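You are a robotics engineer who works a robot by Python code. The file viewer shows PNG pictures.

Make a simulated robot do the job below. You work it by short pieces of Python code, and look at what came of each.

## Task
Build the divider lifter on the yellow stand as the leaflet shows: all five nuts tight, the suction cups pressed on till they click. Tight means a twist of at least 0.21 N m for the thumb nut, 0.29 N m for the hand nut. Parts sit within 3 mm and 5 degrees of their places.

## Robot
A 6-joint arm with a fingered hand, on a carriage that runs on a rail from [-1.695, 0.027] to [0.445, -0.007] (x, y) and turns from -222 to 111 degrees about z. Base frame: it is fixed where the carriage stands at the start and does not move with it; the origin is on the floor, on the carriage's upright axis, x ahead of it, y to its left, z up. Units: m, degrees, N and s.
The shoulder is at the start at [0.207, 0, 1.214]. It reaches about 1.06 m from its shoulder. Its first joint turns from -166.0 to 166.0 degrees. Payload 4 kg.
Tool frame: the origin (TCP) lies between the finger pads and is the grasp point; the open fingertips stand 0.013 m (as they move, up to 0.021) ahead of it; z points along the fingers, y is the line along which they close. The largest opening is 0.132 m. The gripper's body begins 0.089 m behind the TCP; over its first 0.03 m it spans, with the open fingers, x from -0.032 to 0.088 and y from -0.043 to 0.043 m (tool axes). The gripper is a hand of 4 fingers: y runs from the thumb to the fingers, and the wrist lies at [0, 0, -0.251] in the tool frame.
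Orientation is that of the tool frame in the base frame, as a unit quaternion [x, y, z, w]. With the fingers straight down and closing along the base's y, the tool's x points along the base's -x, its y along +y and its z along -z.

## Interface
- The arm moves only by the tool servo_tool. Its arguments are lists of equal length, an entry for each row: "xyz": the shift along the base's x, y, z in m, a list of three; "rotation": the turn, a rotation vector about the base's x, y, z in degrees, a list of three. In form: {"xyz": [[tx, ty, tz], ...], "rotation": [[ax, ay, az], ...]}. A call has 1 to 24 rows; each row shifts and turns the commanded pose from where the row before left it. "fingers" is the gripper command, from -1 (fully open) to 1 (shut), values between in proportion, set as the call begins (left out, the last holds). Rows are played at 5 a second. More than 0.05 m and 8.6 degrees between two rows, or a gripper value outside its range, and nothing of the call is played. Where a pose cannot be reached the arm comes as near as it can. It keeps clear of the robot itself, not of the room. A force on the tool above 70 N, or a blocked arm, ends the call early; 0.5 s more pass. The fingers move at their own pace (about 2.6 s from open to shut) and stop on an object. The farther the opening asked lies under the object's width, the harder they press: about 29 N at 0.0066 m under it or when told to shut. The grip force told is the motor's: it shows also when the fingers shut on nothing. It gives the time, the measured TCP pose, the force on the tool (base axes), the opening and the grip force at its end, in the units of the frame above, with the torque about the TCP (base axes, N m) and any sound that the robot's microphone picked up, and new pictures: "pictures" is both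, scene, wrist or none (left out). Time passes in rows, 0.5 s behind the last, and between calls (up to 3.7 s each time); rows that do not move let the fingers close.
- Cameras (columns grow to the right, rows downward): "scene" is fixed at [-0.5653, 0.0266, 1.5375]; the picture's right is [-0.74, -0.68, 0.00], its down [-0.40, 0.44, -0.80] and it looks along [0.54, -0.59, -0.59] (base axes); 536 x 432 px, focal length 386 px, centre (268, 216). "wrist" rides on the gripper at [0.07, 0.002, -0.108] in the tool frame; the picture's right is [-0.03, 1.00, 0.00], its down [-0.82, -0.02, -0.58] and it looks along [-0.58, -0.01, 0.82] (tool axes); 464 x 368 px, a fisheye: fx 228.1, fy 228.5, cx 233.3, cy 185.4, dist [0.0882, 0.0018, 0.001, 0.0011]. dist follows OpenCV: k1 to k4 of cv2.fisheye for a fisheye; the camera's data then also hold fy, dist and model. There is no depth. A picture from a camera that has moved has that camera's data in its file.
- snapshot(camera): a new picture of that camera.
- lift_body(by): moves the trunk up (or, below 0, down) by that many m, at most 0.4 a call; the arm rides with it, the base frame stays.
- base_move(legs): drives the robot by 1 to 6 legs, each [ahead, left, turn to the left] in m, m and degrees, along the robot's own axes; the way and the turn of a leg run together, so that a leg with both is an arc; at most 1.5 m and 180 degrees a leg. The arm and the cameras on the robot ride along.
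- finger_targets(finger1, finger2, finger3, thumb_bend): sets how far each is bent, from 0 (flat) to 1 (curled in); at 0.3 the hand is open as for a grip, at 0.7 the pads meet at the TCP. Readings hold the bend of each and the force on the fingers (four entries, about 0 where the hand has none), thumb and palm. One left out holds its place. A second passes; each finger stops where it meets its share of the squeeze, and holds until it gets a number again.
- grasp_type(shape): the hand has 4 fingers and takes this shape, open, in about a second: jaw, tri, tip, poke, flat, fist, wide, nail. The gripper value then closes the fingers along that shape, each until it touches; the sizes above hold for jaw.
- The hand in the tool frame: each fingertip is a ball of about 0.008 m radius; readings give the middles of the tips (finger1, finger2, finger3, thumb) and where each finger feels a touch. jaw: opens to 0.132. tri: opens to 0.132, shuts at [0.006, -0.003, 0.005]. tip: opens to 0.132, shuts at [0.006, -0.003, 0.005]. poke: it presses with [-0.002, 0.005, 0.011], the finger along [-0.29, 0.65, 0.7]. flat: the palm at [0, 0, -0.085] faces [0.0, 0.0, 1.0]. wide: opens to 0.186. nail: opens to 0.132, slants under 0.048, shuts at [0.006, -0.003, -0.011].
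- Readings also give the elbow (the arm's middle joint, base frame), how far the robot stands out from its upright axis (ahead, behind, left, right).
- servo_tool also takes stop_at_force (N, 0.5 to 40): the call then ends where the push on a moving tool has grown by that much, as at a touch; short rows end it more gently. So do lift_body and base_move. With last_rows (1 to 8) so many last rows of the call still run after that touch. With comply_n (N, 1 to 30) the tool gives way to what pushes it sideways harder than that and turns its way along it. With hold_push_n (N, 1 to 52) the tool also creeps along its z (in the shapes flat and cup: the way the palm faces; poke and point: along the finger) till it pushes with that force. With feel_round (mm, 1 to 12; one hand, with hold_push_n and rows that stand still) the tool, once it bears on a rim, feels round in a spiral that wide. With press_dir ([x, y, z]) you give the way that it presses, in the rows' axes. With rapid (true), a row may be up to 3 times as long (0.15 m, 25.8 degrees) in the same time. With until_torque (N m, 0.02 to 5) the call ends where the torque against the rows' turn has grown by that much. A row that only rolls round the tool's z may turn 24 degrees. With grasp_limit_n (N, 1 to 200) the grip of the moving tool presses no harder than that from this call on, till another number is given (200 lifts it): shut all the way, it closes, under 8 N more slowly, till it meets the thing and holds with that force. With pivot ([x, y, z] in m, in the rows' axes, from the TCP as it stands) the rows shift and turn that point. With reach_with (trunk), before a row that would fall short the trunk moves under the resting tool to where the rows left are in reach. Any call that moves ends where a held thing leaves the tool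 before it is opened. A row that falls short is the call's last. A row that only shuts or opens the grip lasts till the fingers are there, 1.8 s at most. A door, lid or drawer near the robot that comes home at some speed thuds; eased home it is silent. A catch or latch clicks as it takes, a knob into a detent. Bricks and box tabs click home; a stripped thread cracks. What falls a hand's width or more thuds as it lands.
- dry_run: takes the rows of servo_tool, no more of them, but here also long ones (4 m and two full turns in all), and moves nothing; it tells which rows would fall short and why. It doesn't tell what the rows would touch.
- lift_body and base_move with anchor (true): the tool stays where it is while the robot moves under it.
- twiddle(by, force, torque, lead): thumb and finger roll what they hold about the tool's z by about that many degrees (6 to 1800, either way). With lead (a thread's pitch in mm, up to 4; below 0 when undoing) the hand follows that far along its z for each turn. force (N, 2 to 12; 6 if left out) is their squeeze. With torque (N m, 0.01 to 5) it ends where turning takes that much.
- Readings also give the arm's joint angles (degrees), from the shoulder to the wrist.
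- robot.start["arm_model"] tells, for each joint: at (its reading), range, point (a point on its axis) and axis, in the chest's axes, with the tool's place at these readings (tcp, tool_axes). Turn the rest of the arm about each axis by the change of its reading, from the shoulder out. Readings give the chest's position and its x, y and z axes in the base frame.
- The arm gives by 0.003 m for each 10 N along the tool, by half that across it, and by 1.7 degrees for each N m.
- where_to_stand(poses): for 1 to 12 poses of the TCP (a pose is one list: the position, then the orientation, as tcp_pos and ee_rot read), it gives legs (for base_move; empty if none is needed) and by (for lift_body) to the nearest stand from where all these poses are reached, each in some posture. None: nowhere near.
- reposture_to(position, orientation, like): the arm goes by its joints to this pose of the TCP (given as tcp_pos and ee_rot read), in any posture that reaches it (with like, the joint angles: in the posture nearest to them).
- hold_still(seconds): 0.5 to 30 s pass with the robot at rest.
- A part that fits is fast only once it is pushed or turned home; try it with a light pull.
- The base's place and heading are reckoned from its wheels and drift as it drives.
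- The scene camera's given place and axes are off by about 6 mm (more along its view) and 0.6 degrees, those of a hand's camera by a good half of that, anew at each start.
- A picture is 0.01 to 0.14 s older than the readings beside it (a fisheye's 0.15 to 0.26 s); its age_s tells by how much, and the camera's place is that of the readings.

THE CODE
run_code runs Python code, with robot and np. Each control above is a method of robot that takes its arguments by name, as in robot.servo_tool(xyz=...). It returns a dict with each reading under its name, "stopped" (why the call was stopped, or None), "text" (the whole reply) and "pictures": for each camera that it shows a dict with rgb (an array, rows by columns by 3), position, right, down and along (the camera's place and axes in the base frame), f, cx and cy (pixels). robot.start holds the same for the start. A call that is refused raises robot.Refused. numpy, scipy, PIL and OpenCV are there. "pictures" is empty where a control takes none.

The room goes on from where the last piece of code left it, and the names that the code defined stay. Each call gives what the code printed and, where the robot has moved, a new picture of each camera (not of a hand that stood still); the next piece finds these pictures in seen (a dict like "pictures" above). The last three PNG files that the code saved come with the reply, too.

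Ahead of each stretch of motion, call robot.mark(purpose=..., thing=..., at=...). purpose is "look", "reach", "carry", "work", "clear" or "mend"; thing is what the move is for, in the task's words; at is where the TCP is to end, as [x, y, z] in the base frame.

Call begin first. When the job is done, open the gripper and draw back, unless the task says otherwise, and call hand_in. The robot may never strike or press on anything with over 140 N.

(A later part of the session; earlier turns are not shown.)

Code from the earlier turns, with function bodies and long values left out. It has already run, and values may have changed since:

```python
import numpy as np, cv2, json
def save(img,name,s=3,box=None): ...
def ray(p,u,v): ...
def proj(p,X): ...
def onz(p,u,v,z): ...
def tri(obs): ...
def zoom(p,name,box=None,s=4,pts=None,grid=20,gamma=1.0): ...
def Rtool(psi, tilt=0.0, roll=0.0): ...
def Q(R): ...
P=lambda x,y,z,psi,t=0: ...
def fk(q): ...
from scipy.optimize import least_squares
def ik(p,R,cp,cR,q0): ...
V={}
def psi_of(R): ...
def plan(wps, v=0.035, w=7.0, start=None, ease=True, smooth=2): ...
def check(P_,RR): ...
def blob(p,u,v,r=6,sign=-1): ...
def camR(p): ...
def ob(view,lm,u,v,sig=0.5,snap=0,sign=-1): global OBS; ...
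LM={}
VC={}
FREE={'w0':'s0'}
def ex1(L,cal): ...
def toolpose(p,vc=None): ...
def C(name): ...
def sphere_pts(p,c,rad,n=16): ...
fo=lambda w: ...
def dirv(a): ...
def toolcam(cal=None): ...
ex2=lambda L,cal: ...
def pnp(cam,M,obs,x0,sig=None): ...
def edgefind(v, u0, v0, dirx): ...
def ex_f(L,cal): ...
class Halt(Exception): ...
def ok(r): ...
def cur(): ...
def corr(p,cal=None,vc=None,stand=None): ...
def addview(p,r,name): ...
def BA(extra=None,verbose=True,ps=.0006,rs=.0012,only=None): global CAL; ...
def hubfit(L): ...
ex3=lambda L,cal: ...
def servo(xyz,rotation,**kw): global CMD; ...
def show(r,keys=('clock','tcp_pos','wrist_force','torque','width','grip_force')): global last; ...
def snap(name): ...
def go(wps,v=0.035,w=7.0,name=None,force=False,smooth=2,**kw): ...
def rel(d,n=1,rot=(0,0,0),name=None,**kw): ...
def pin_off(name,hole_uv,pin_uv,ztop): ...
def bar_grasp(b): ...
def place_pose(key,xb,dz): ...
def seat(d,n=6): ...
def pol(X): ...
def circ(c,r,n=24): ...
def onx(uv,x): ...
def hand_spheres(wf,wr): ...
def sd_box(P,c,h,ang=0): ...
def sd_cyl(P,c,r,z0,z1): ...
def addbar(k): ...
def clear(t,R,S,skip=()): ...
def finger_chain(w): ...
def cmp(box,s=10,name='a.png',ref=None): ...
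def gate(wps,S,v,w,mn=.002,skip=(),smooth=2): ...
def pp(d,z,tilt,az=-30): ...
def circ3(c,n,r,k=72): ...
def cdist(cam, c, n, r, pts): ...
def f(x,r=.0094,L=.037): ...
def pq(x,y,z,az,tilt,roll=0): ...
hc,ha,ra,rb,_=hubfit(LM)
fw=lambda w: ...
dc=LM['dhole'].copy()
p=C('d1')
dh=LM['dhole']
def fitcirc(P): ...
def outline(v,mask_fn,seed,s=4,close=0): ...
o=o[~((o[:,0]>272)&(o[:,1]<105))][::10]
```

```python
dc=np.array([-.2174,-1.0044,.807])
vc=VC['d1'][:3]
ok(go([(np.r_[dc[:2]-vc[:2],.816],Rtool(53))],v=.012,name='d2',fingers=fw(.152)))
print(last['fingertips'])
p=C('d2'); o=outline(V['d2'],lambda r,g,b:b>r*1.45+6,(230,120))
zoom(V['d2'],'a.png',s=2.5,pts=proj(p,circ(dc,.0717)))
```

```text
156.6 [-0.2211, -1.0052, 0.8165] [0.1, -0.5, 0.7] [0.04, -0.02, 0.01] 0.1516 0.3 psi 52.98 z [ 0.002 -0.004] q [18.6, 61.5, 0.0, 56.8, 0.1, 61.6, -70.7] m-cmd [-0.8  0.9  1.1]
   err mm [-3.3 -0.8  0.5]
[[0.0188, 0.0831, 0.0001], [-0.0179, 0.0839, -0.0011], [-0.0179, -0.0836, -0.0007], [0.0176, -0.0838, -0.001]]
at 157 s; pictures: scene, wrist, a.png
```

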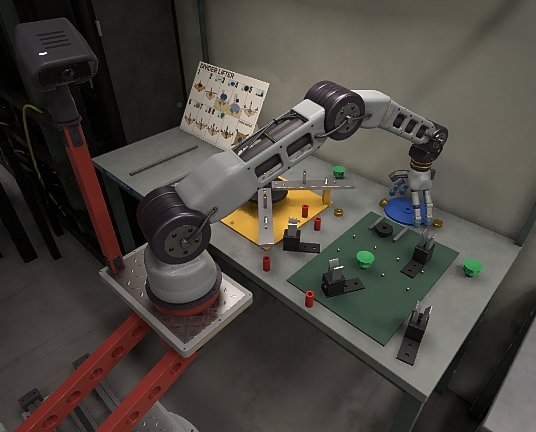

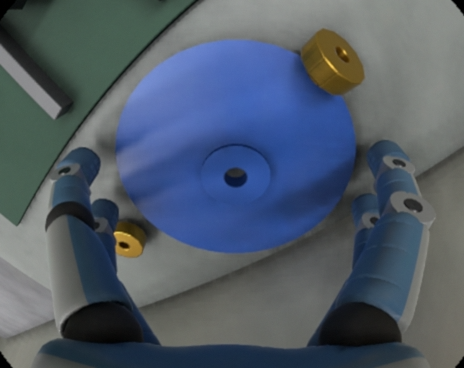

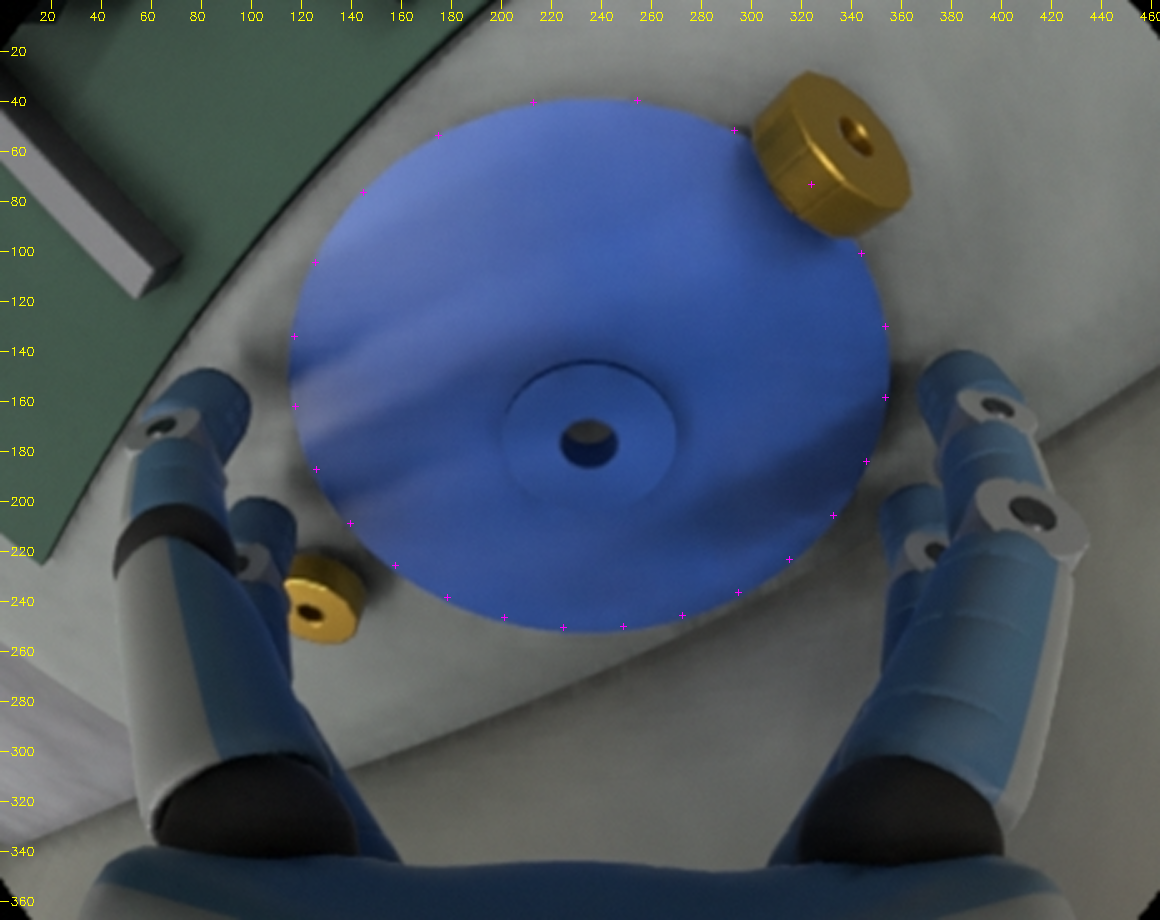

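```python
r=servo([[.0017,.0004,-.002]]*2+[[0,0,-.002]]*6,[[0,0,0]]*8,stop_at_force=12); show(r); print(r['fingertips'],r['finger forces']); snap('d3')
```

```text
158.7 [-0.2167, -1.0046, 0.8045] [2.0, 0.9, 9.0] [0.11, 0.02, -0.01] 0.1534 0.0 psi 52.98 z [ 0.002 -0.004] q [18.3, 62.0, 0.0, 57.6, 0.0, 60.3, -70.3] m-cmd [0.2 0.7 5.1]
   | touch: [[0.0176, 0.0842, 0.0051], [-0.0185, 0.0842, 0.005], [-0.018, -0.0836, 0.005], [0.019, -0.0854, 0.0058]]
[[0.0176, 0.0846, -0.0014], [-0.0179, 0.0849, -0.0011], [-0.0179, -0.0836, -0.0007], [0.0176, -0.0838, -0.001]] [2.6, 1.5, 2.2, 0.1, 3.0, 0.0]
at 159 s; pictures: scene, wrist
```

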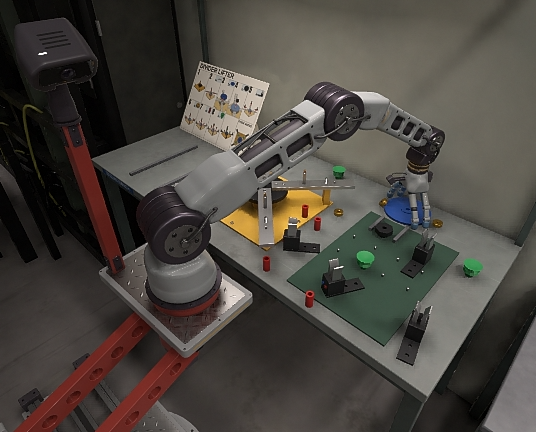

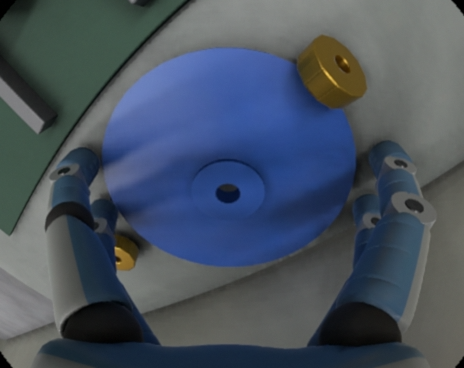

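```python
ok(rel([0,0,0],6,fingers=1,grasp_limit_n=14,hold_push_n=12,name='d4')); print(last['fingertips'],last['finger forces'])
zoom(V['d4'],'a.png',(70,20,400,280),3.5,gamma=.7)
```

```text
160.4 [-0.2166, -1.0046, 0.8077] [0.0, 2.4, 14.0] [0.09, 0.01, -0.05] 0.1416 0.0 psi 52.87 z [ 0.001 -0.006] q [18.3, 61.8, 0.0, 57.5, 0.1, 60.4, -70.3] m-cmd [0. 0. 0.]
   | mean force: [1.29, 1.37, 13.71]
   | touch: [[0.0181, 0.0805, 0.0087], [-0.0187, 0.0792, 0.0088], [-0.0169, -0.0803, 0.0075], [0.0193, -0.0819, 0.0077]]
[[0.0175, 0.0798, 0.0025], [-0.018, 0.0792, 0.002], [-0.0185, -0.0797, 0.0018], [0.0185, -0.0808, 0.0024]] [3.7, 3.1, 3.4, 0.0, 4.1, 0.1]
at 160 s; pictures: scene, wrist, a.png
```

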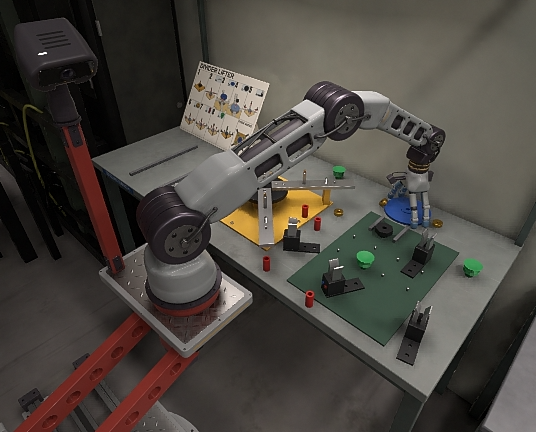

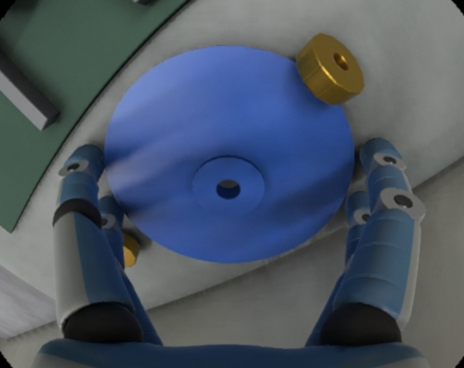

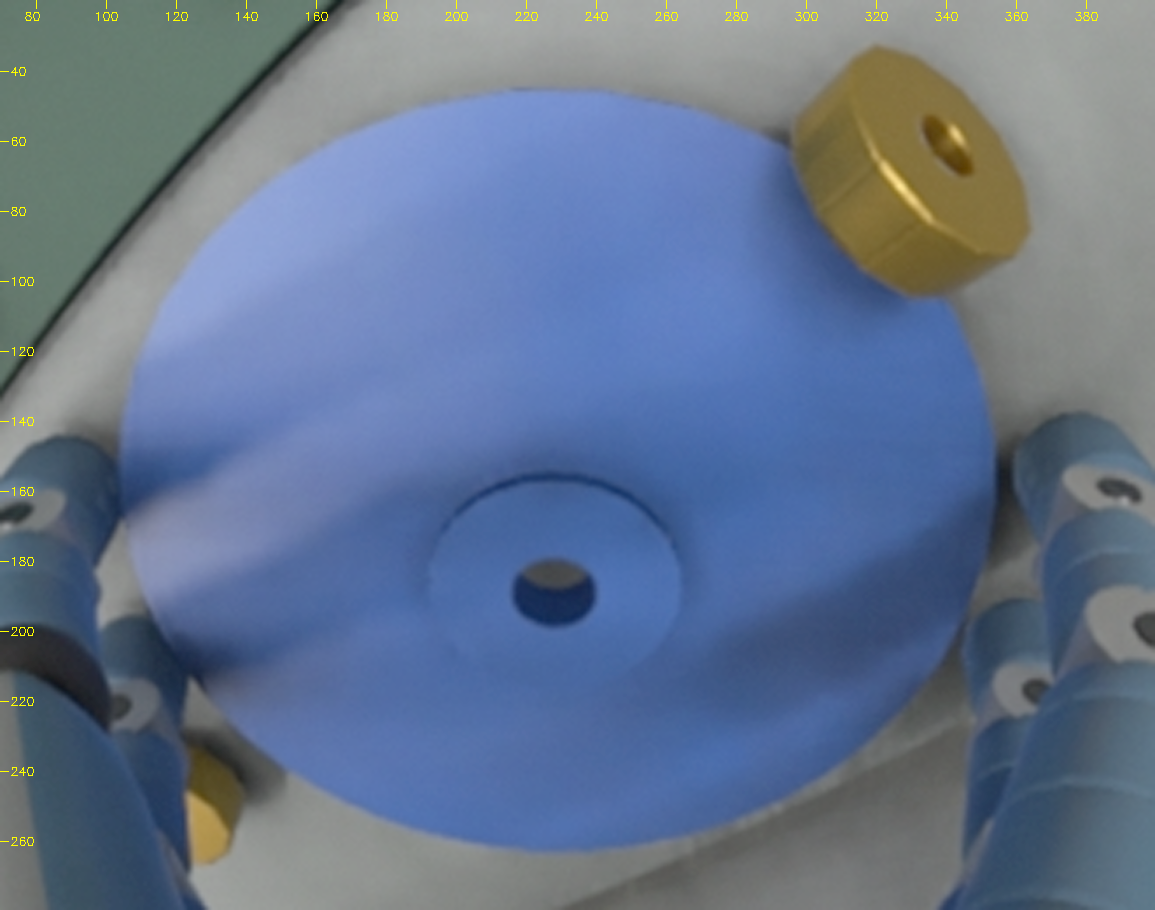

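```python
tc=toolcam(); print(onz(tc,227.7,188.5,-.002))
p0,R0=cur(); d=-R0[:,1]*.0025
r=servo([(d/2).tolist()]*2+[[0,0,0]]*5,[[0,0,0]]*7,fingers=1,hold_push_n=12); show(r); snap('d5'); print(last['fingertips'],last['finger forces'])
zoom(V['d5'],'a.png',(70,20,400,280),3.5,gamma=.7)
```

```text
[-0.0001 -0.0028 -0.002 ]
162.3 [-0.2178, -1.0042, 0.808] [-0.3, -0.2, 12.3] [-0.1, 0.02, 0.02] 0.1401 0.0 psi 52.87 z [-0.001 -0.007] q [18.5, 61.5, 0.0, 58.2, 0.1, 59.9, -70.5] m-cmd [0. 0. 0.]
   | mean force: [0.52, -1.05, 11.87]
   | touch: [[0.0175, 0.0789, 0.0089], [-0.0178, 0.0769, 0.0091], [-0.0177, -0.0786, 0.0093], [0.0196, -0.0802, 0.0092]]
[[0.0185, 0.0787, 0.0019], [-0.0182, 0.0779, 0.004], [-0.0189, -0.0792, 0.0026], [0.019, -0.08, 0.0013]] [1.1, 5.1, 3.9, 0.1, 2.0, 0.1]
at 162 s; pictures: scene, wrist, a.png
```

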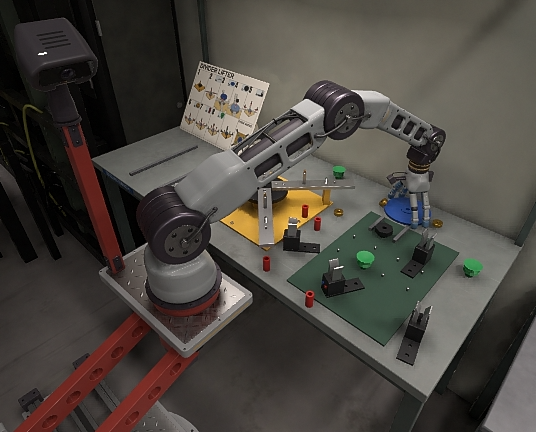

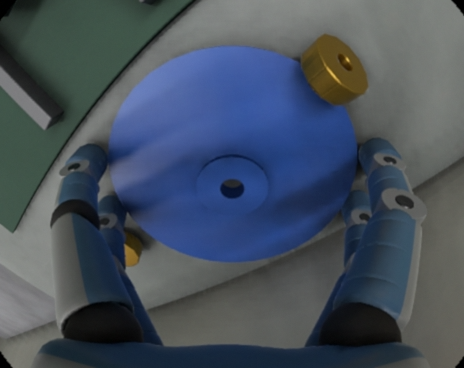

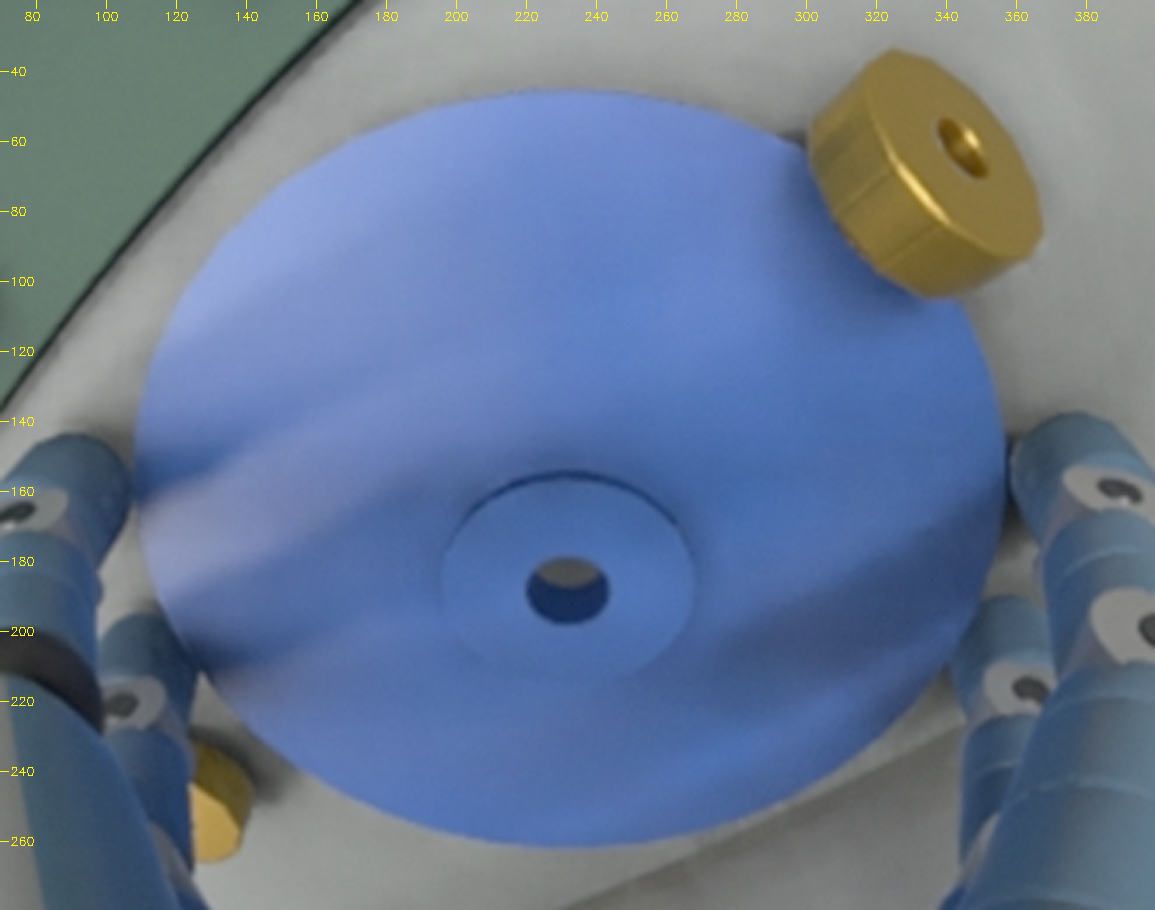

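```python
r=servo([[0,0,0]]*6,[[0,0,0]]*6,fingers=1,hold_push_n=6,grasp_limit_n=22); show(r); snap('d6'); print(last['fingertips'],last['finger forces'])
zoom(V['d6'],'a.png',(70,20,400,280),3.5,gamma=.7)
```

```text
164.0 [-0.2181, -1.0031, 0.8094] [0.6, -0.1, 5.8] [-0.07, 0.01, 0.06] 0.14 17.8 psi 53.08 z [-0.003 -0.004] q [18.5, 61.5, 0.0, 58.0, 0.0, 60.2, -70.6] m-cmd [0. 0. 0.]
   | mean force: [0.3, -1.52, 7.35]
   | touch: [[0.0184, 0.0775, 0.0101], [-0.018, 0.074, 0.0077], [-0.0187, -0.0772, 0.0079], [0.0193, -0.0794, 0.0102]]
[[0.0175, 0.0779, 0.0036], [-0.0173, 0.0765, 0.0034], [-0.0181, -0.0776, 0.0034], [0.0192, -0.0782, 0.0033]] [0.8, 3.7, 2.4, 0.0, 1.1, 0.0]
at 164 s; pictures: scene, wrist, a.png
```

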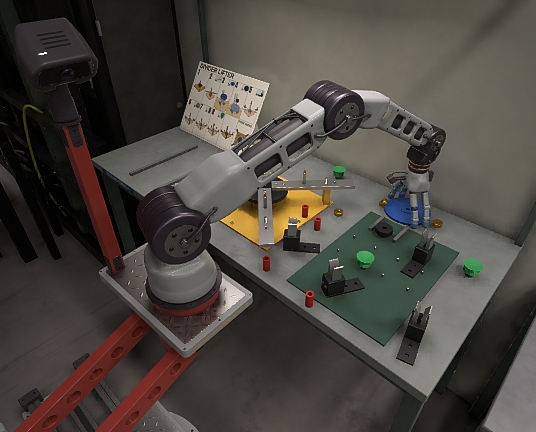

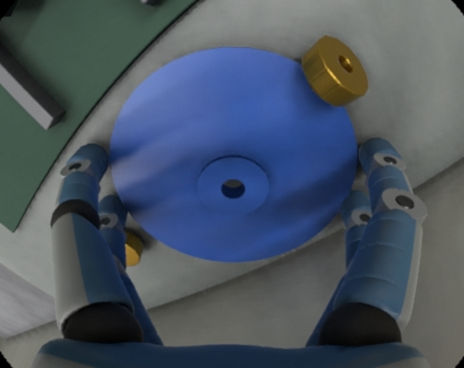

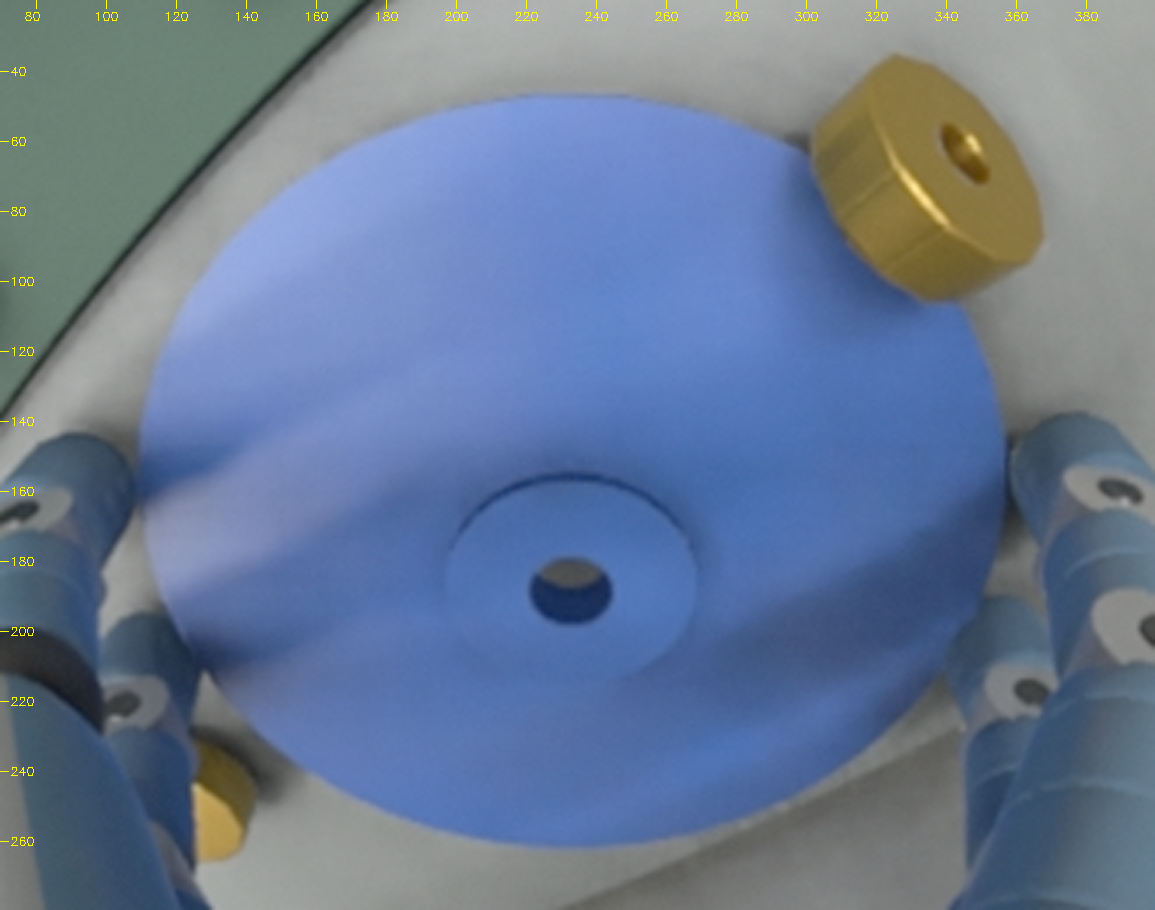

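```python
r=servo([[0,0,0]]*8,[[0,0,0]]*8,hold_push_n=4); show(r); snap('d7'); print(last['fingertips'],last['finger forces'])
zoom(V['d7'],'a.png',(70,20,400,280),3.5,gamma=.7)
```

```text
165.8 [-0.2185, -1.0029, 0.8117] [0.8, -2.0, 4.1] [0.12, 0.04, 0.08] 0.1288 22.3 psi 53.13 z [0. 0.] q [18.5, 61.5, 0.0, 57.6, 0.0, 60.8, -70.7] m-cmd [0. 0. 0.]
   | mean force: [0.63, -2.43, 4.97]
   | touch: [[0.0164, 0.0695, 0.0049], [-0.0184, 0.0682, 0.0041], [-0.0165, -0.0706, 0.0037], [0.0186, -0.069, 0.0039]]
[[0.0176, 0.0728, 0.0054], [-0.0184, 0.0713, 0.0047], [-0.0176, -0.076, 0.0045], [0.0179, -0.0738, 0.005]] [18.2, 21.8, 18.9, 0.0, 17.6, 0.0]
at 166 s; pictures: scene, wrist, a.png
```

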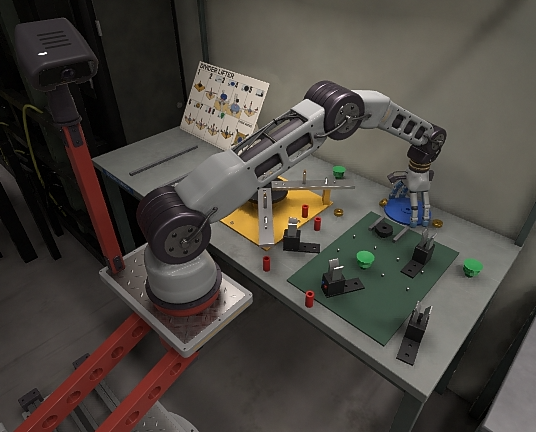

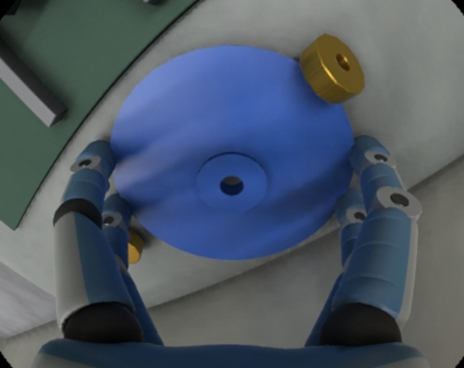

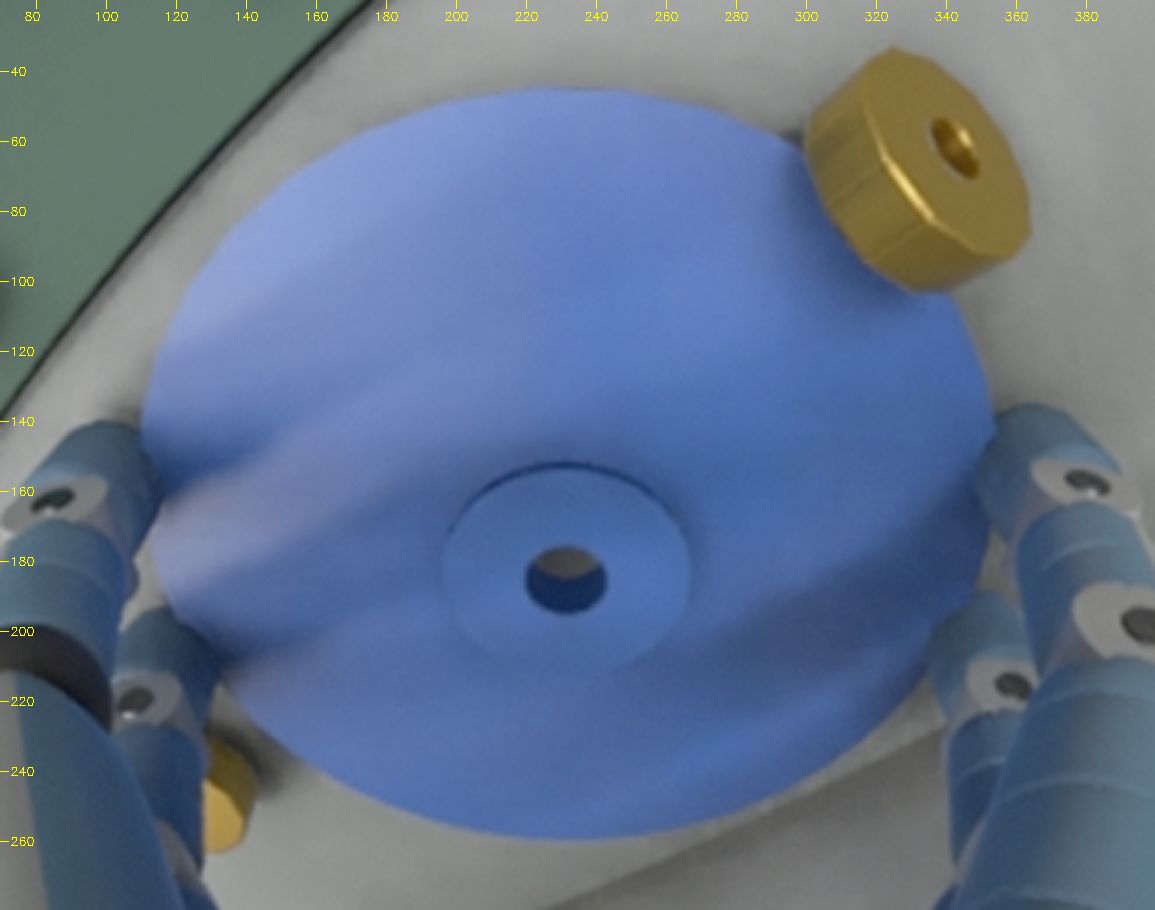

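```python
robot.mark(purpose='carry',thing='blue plate',at=[0.145,-0.7205,0.89])
r=servo([[0,0,.0015],[-.001,-.001,.001]]+[[-.0021,-.0017,.0001]]*4,[[0,0,0]]*6); show(r); ok(r); snap('d8'); print(last['fingertips'],last['finger forces'])
zoom(V['d8'],'a.png',(70,0,400,280),3.5,gamma=.7)
```

```text
167.3 [-0.2287, -1.0112, 0.8114] [1.0, 0.1, -1.6] [0.01, 0.0, 0.02] 0.1282 22.2 psi 52.98 z [0.002 0.001] q [19.0, 63.0, 0.0, 54.2, 0.1, 62.7, -71.1] m-cmd [-0.8 -0.5 -3.2]
   | touch: [[0.0158, 0.0687, 0.0041], [-0.0188, 0.0669, 0.0039], [-0.0165, -0.0698, 0.0044], [0.0198, -0.0691, 0.0036]]
[[0.0176, 0.0728, 0.0054], [-0.0184, 0.0713, 0.0047], [-0.0176, -0.076, 0.0045], [0.0179, -0.0738, 0.005]] [17.5, 22.0, 19.5, 0.0, 19.1, 0.1]
at 167 s; pictures: scene, wrist, a.png
```

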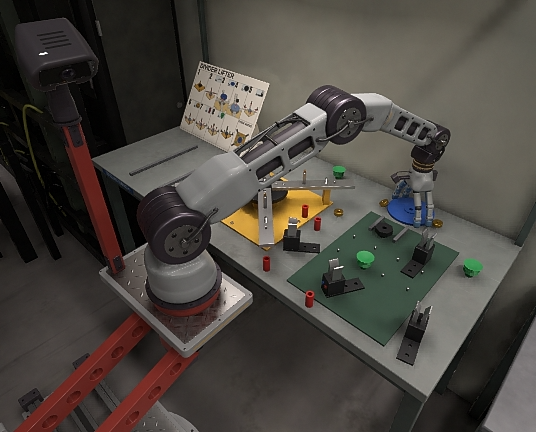

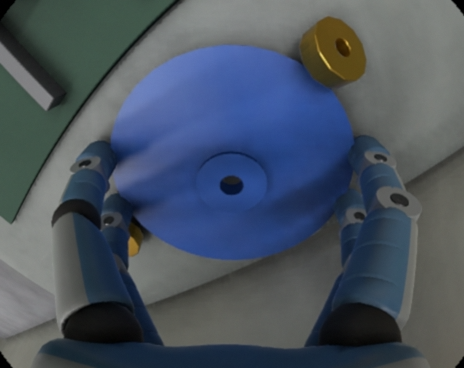

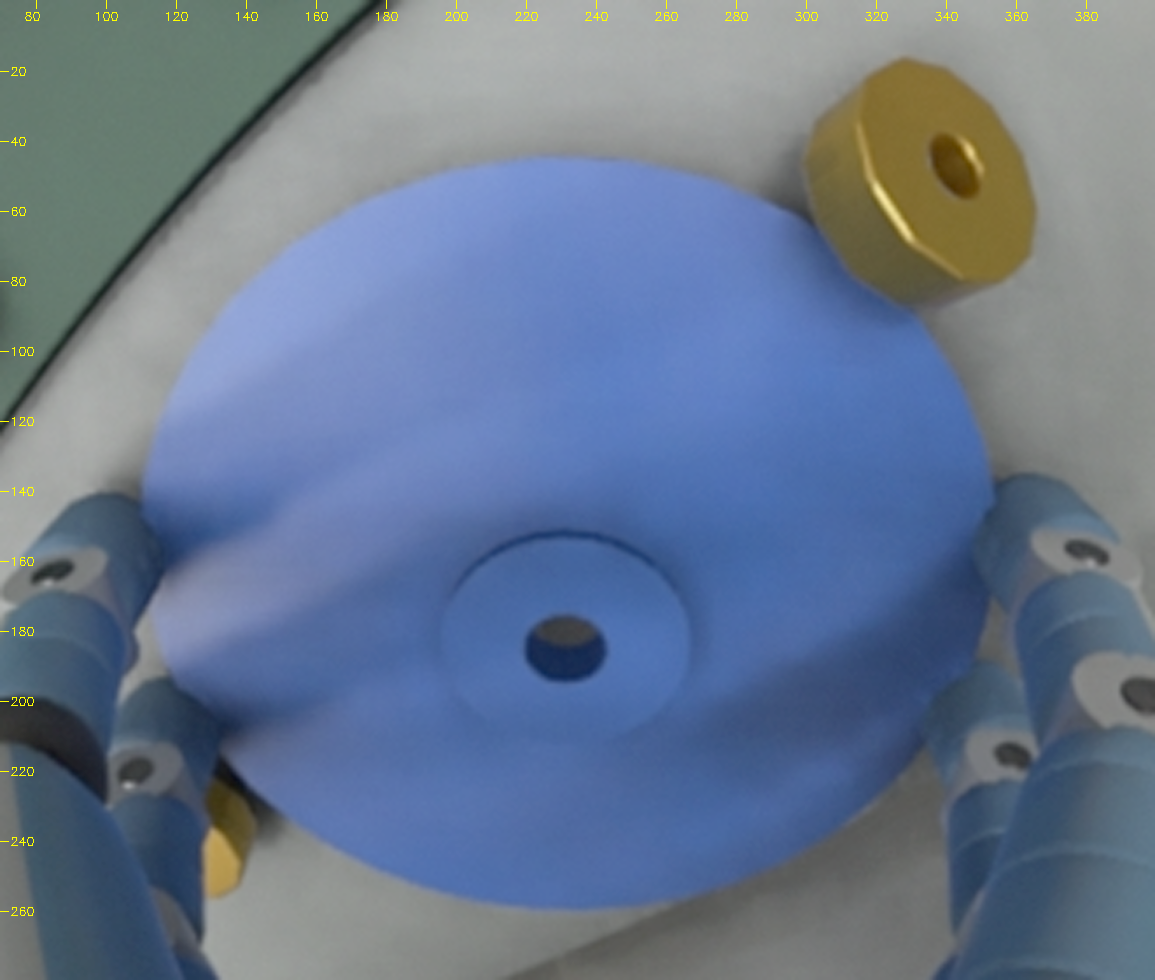

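```python
def fit_nut(name,top,side,x0,R=.0143,H=.011):
    p=C(name)
    def f(x):
        n=np.array([x[3],x[4],1.]);n/=np.linalg.norm(n)
        return np.r_[cdist(p,x[:3],n,R,top),cdist(p,x[:3]-H*n,n,R,side) if len(side) else [],(x[2]-x0[2])*.05]*1e3
    s=least_squares(f,x0); n=np.array([s.x[3],s.x[4],1.]);n/=np.linalg.norm(n)
    print('top',s.x[:3],'tilt',np.degrees(np.arccos(n[2])),'az',np.degrees(np.arctan2(n[1],n[0])),'res',np.round(s.fun,2)); return s.x[:3],n
c,n=fit_nut('d8',[(328.5,16),(341,19.5),(353.5,29),(362,44),(366,60.5),(364.5,73.5),(355,80),(344,80),(330.5,70),(319.5,53.5),(315,35),(317.5,23)],[(299.5,47),(302,61),(313,77),(323,86)],[-.143,-.982,.815,.5,.2])
ring=circ3(c-.011*n,n,.0143); t,R=cur(); tc=toolcam(); dcen=t+R@onz(tc,231.2,185,.002)
i=np.argmin(np.linalg.norm(ring[:,:2]-dcen[:2],axis=1)); print(ring[i],np.linalg.norm(ring[i,:2]-dcen[:2])-.072, ring[:,2].min())
zoom(V['d8'],'a.png',(285,5,380,100),10,grid=5,gamma=.6,pts=proj(C('d8'),np.vstack([circ3(c,n,.0143,16),circ3(c-.011*n,n,.0143,16)])))
```

```text
top [-0.1461 -0.9815  0.8183] tilt 35.61813301621264 az 18.66287516155514 res [ 0.27 -0.12  0.17 -0.39 -0.11  0.55 -0.05  0.34  0.11  0.08  0.12  0.26 -0.07 -0.12 -0.64  0.09  0.16]
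[-0.163  -0.9877  0.8176] -0.0012970044327986208 0.8009983671909039
at 167 s; pictures: a.png
```

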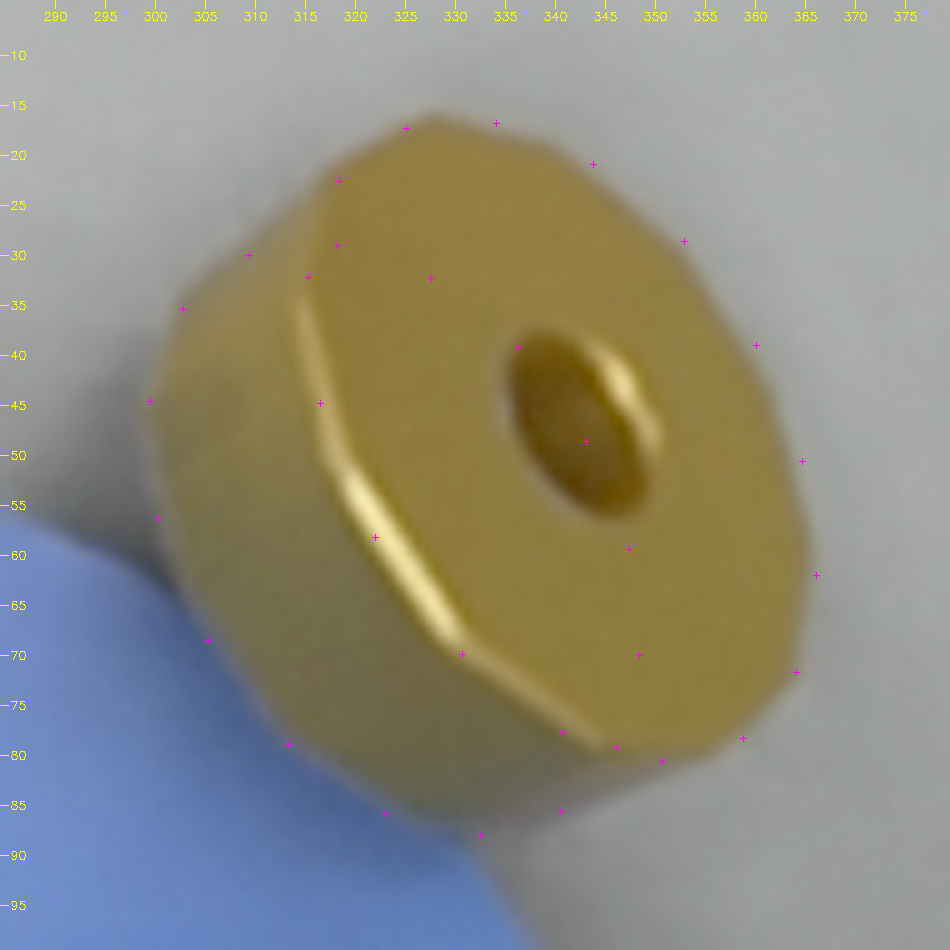

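```python
r=servo([[-.0011,-.0008,.003]]*2+[[0,0,.005],[0,0,.007],[0,0,.008]],[[0,0,0]]*5); show(r); ok(r); snap('d9'); print(last['fingertips'],last['finger forces'])
zoom(V['d9'],'a.png',(70,0,400,280),3.5,gamma=.7)
```

```text
168.8 [-0.2318, -1.0129, 0.8367] [0.1, 0.0, -3.5] [0.03, -0.03, -0.01] 0.1277 22.4 psi 52.98 z [ 0.003 -0.001] q [19.2, 61.7, 0.0, 52.9, 0.1, 65.3, -71.2] m-cmd [-1.7 -0.6 -3.9]
   | touch: [[0.0161, 0.0685, 0.0033], [-0.0179, 0.0675, 0.0039], [-0.0156, -0.0702, 0.0036], [0.0179, -0.0693, 0.0038]]
[[0.0186, 0.072, 0.0056], [-0.0184, 0.0713, 0.0047], [-0.0176, -0.076, 0.0045], [0.0179, -0.0738, 0.005]] [17.7, 21.7, 20.8, 0.1, 18.6, 0.0]
at 169 s; pictures: scene, wrist, a.png
```

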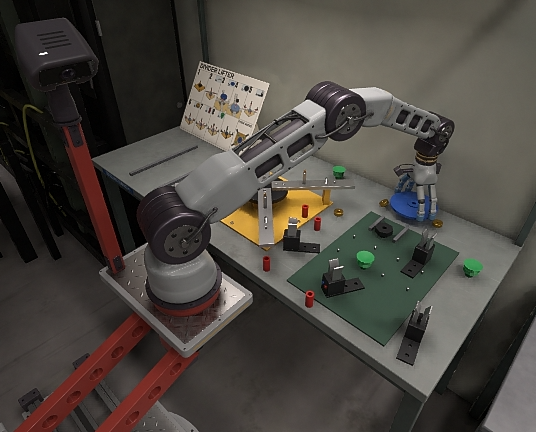

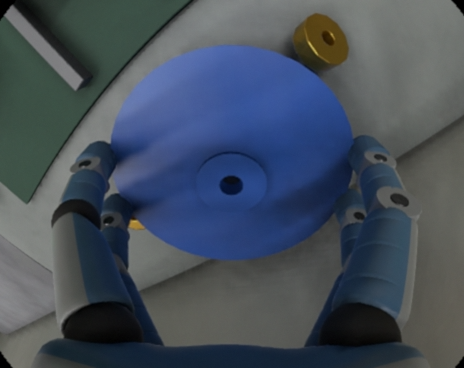

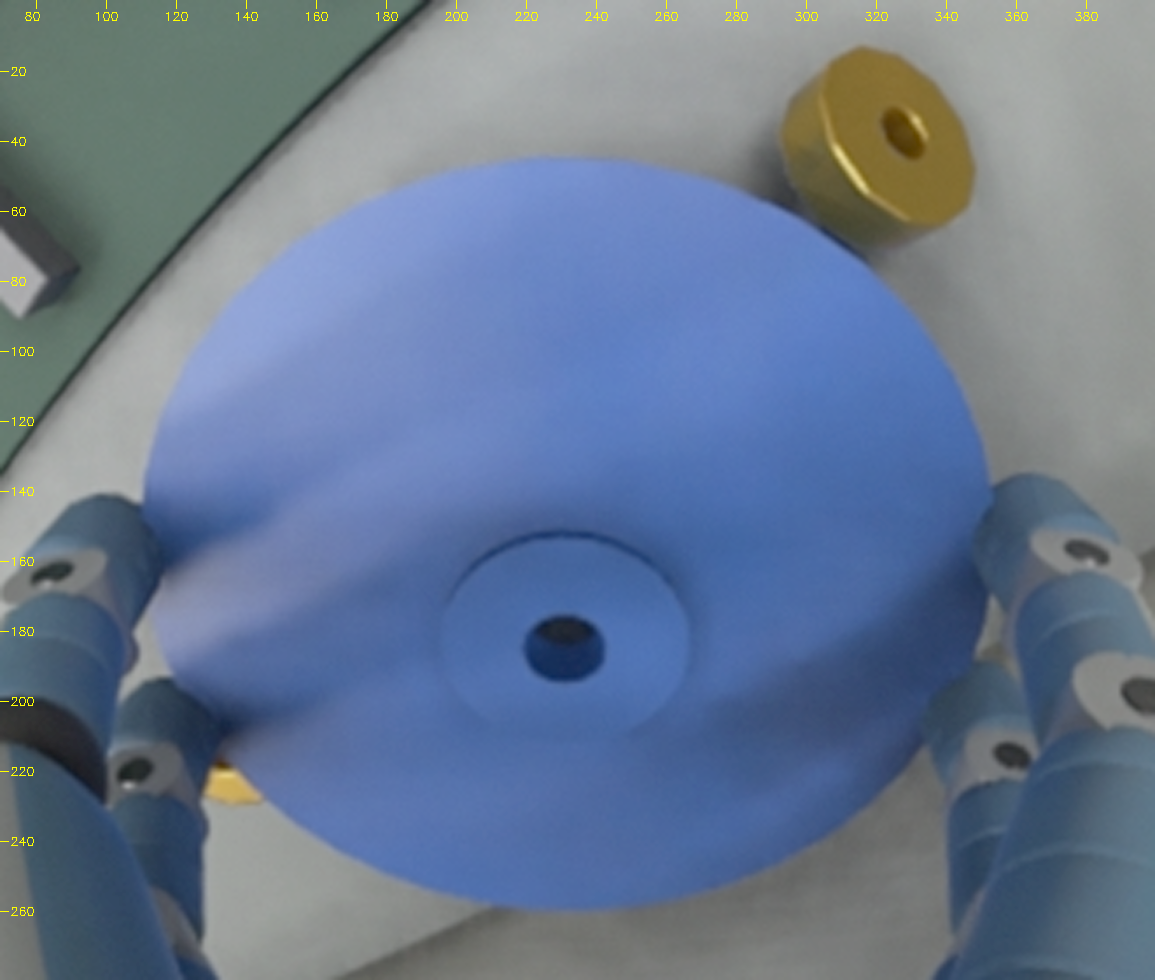

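```python
p0,R0=cur()
ok(go([(p0+[.004,.012,.07],R0),([-.15,-.93,.96],Rtool(62)),([.035,-.775,.962],Rtool(89.4))],v=.025,w=4,name='d10')); print(last['finger forces'])
zoom(V['d10'],'a.png',(280,0,464,200),5.5,grid=10)
zoom(V['d10'],'b.png',(190,140,275,225),12,grid=5,gamma=.6)
```

```text
173.1 [0.0369, -0.773, 0.9619] [0.2, 0.2, -3.2] [-0.01, 0.0, 0.01] 0.1278 22.0 psi 89.51 z [0.007 0.001] q [-2.8, 17.9, 0.0, 113.8, 0.6, 48.3, -86.1] m-cmd [ 0.2  1.4 -4. ]
   | touch: [[0.0161, 0.0677, 0.0035], [-0.0186, 0.0662, 0.0045], [-0.0167, -0.0699, 0.0047], [0.0176, -0.0689, 0.0041]]
   err mm [ 1.9  2.  -0.1]
[16.6, 23.1, 20.9, 0.0, 18.5, 0.0]
at 173 s; pictures: scene, wrist, a.png, b.png
```

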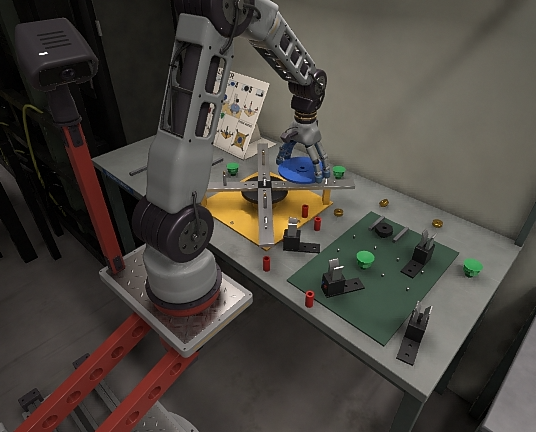

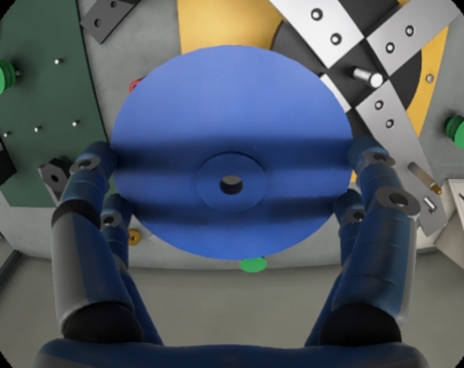

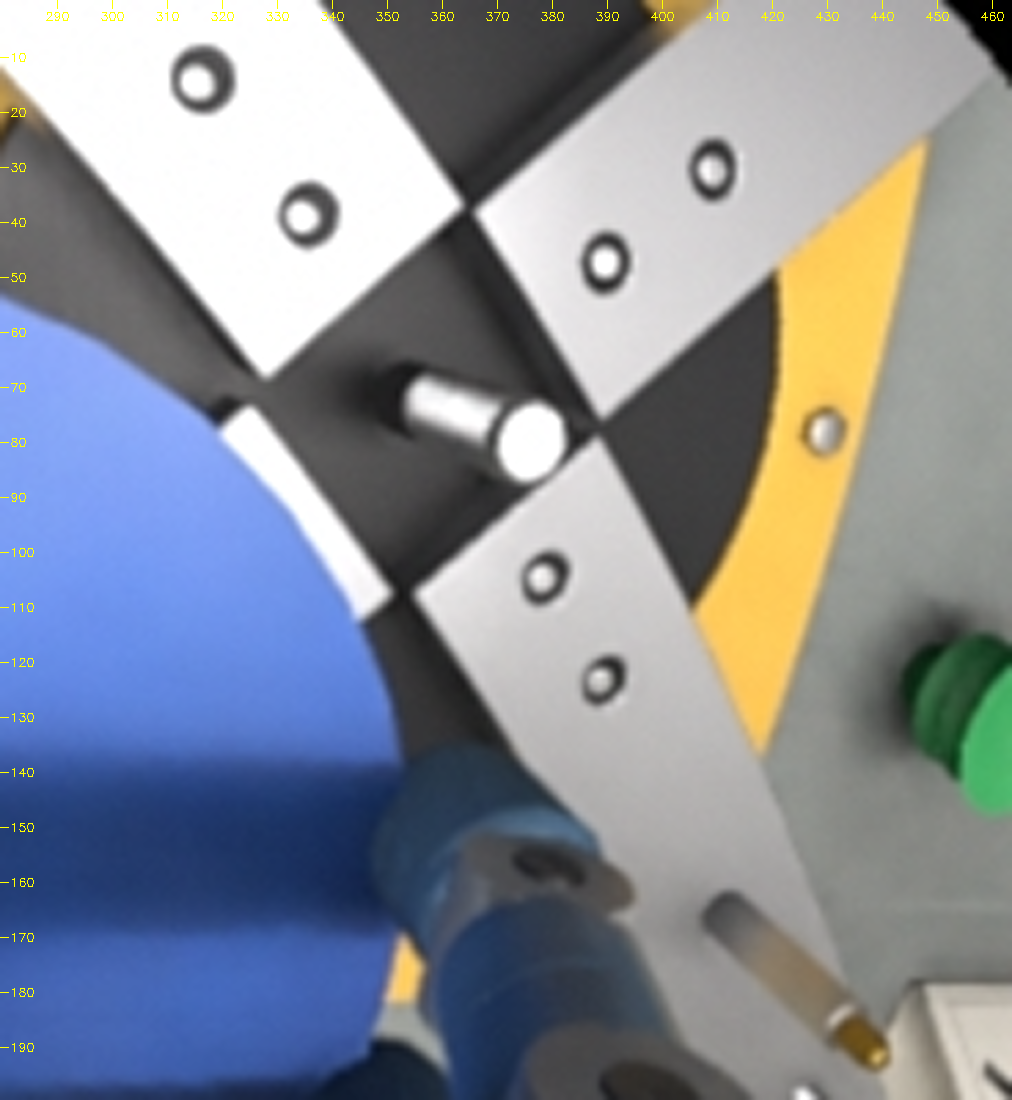

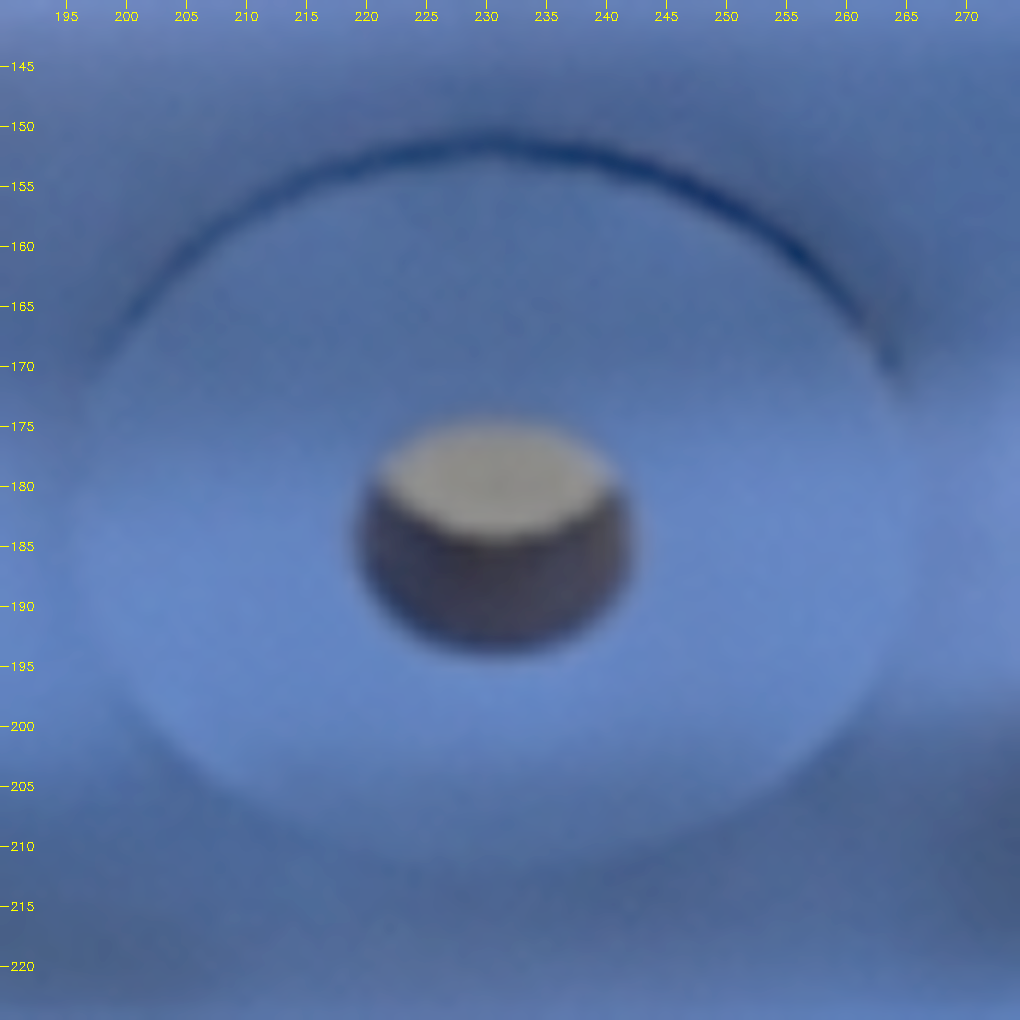

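```python
for l,u,v,r_ in [('pNWb',315.5,14.3,4),('pNWa',334.3,38.7,4),('pNEa',389.5,47.3,4),('pNEb',409,30.3,4),('pSEa',378,104.3,4),('pSEb',388.5,123,4)]: ob('d10',l,u,v,.4,r_,1)
ob('d10','stud',375.7,80,.3); ob('d10','scrE',429.2,78,.5)
BA(ex3,1.5,only=('st',)); hc,ha,ra,rb,_=hubfit(LM); print(hc,ha)
tc=toolcam()
o=outline(V['d10'],lambda r,g,b:b>r*1.3+12,(230,100),close=5)
o=np.array([q for q in o if (q[1]<132 and 120<q[0]<345) or (q[1]>228 and 150<q[0]<315)])[::12]
def fd(x,R=None):
    n=np.array([x[3],x[4],1.]);n/=np.linalg.norm(n)
    oo,dd=ray(tc,230.7,184.4); c2=x[:3]-.003*n; H=oo+dd*((c2-oo)@n)/(dd@n)
    return np.r_[cdist(tc,x[:3],n,R or x[5],o),3*(H-c2)]*1e3
for R_ in (.0715,.072,None):
    s=least_squares(fd,[0,0,.005,0,0,.072],args=(R_,),loss='soft_l1',f_scale=.3); print(R_,s.x,np.std(s.fun),s.fun[-3:])
zoom(V['d10'],'a.png',(90,30,380,280),4,pts=o)
```

```text
cal mm [3.5126 0.983  4.8521] deg [ 0.1362  0.0097 -0.0379] sd [0.2997 0.1753 0.3625] [0.0491 0.0729 0.0542] cost 75.00300182124198 stand {'s0': array([-0.0017,  0.0012,  0.0006]), 'sA': array([-0.0014,  0.0005,  0.0025])}
S [-0.2  1.6  1.1] [0.62 0.46 0.07] {}
b1g [ 0.2 -0.7 -0. ] [-0.01 -0.01 -0.  ] {}
b2g [0.7 0.7 0.5] [ 0.03 -0.02 -0.  ] {}
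b3g [0.7 0.1 0.1] [ 0.   -0.03  0.02] {}
b4g [-0.5  0.6 -0.5] [ 0.01  0.01 -0.02] {}
b4h [-0.5 -0.5 -0.2] [-0.05  0.07  0.1 ] {}
b4r [-0.1 -0.2 -0.1] [-0.01 -0.01  0.01] {}
c1h [-0.2 -0.  -0.2] [ 0.01 -0.02 -0.01] {}
d1 [ 0.3 -0.  -0. ] [-0.   -0.01 -0.01] {}
d10 [0.3 0.4 0.4] [ 0.01 -0.03 -0.  ] {}
h1 [ 1.7  0.3 -1. ] [ 0.01 -0.1  -0.07] {}
h2 [-0.  -0.3 -0.3] [-0.    0.02  0.  ] {}
h4 [-0.2  0.3  1.9] [0.   0.03 0.04] {}
h5 [ 0.1  0.6 -0.4] [ 0.04 -0.01  0.01] {}
h6 [-0.7 -0.2 -0.2] [-0.02  0.01  0.01] {}
h8 [0.3 0.  1. ] [ 0.02 -0.01 -0.  ] {}
m0 [-0.1  0.4 -0.3] [-0.02  0.05  0.02] {}
m1 [-0.6 -0.4  0.4] [-0.03  0.04 -0.02] {}
s1h [-0.1 -0.2  0.5] [-0.01 -0.    0.04] {}
s1i [-0.6 -0.5 -0.5] [ 0.01  0.   -0.03] {}
s1r [ 0.4  0.1 -1. ] [-0.   -0.01 -0.01] {}
w0 [-0.  -0.   0.2] [-0.02  0.    0.  ] {}
w1 [-0.4 -0.5  0.3] [-0.06  0.02 -0.03] {}
stud [ 0.1441 -0.7214  0.9061] [0.6 0.6 0.5]
[ 0.1441 -0.7214  0.8791] -0.6408390480724707
0.0715 [ 0.0227 -0.     -0.0322 -1.1197 -0.0321  0.072 ] 3.137639929743632 [0.3813 0.0655 0.4291]
0.072 [ 0.0224 -0.     -0.0317 -1.1198 -0.0321  0.072 ] 3.159914763219444 [0.3822 0.0656 0.4301]
None [ 0.0737  0.0024 -0.1037 -0.6985 -0.0334  0.    ] 4.1236595157992435e-07 [0. 0. 0.]
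at 173 s; pictures: a.png
```

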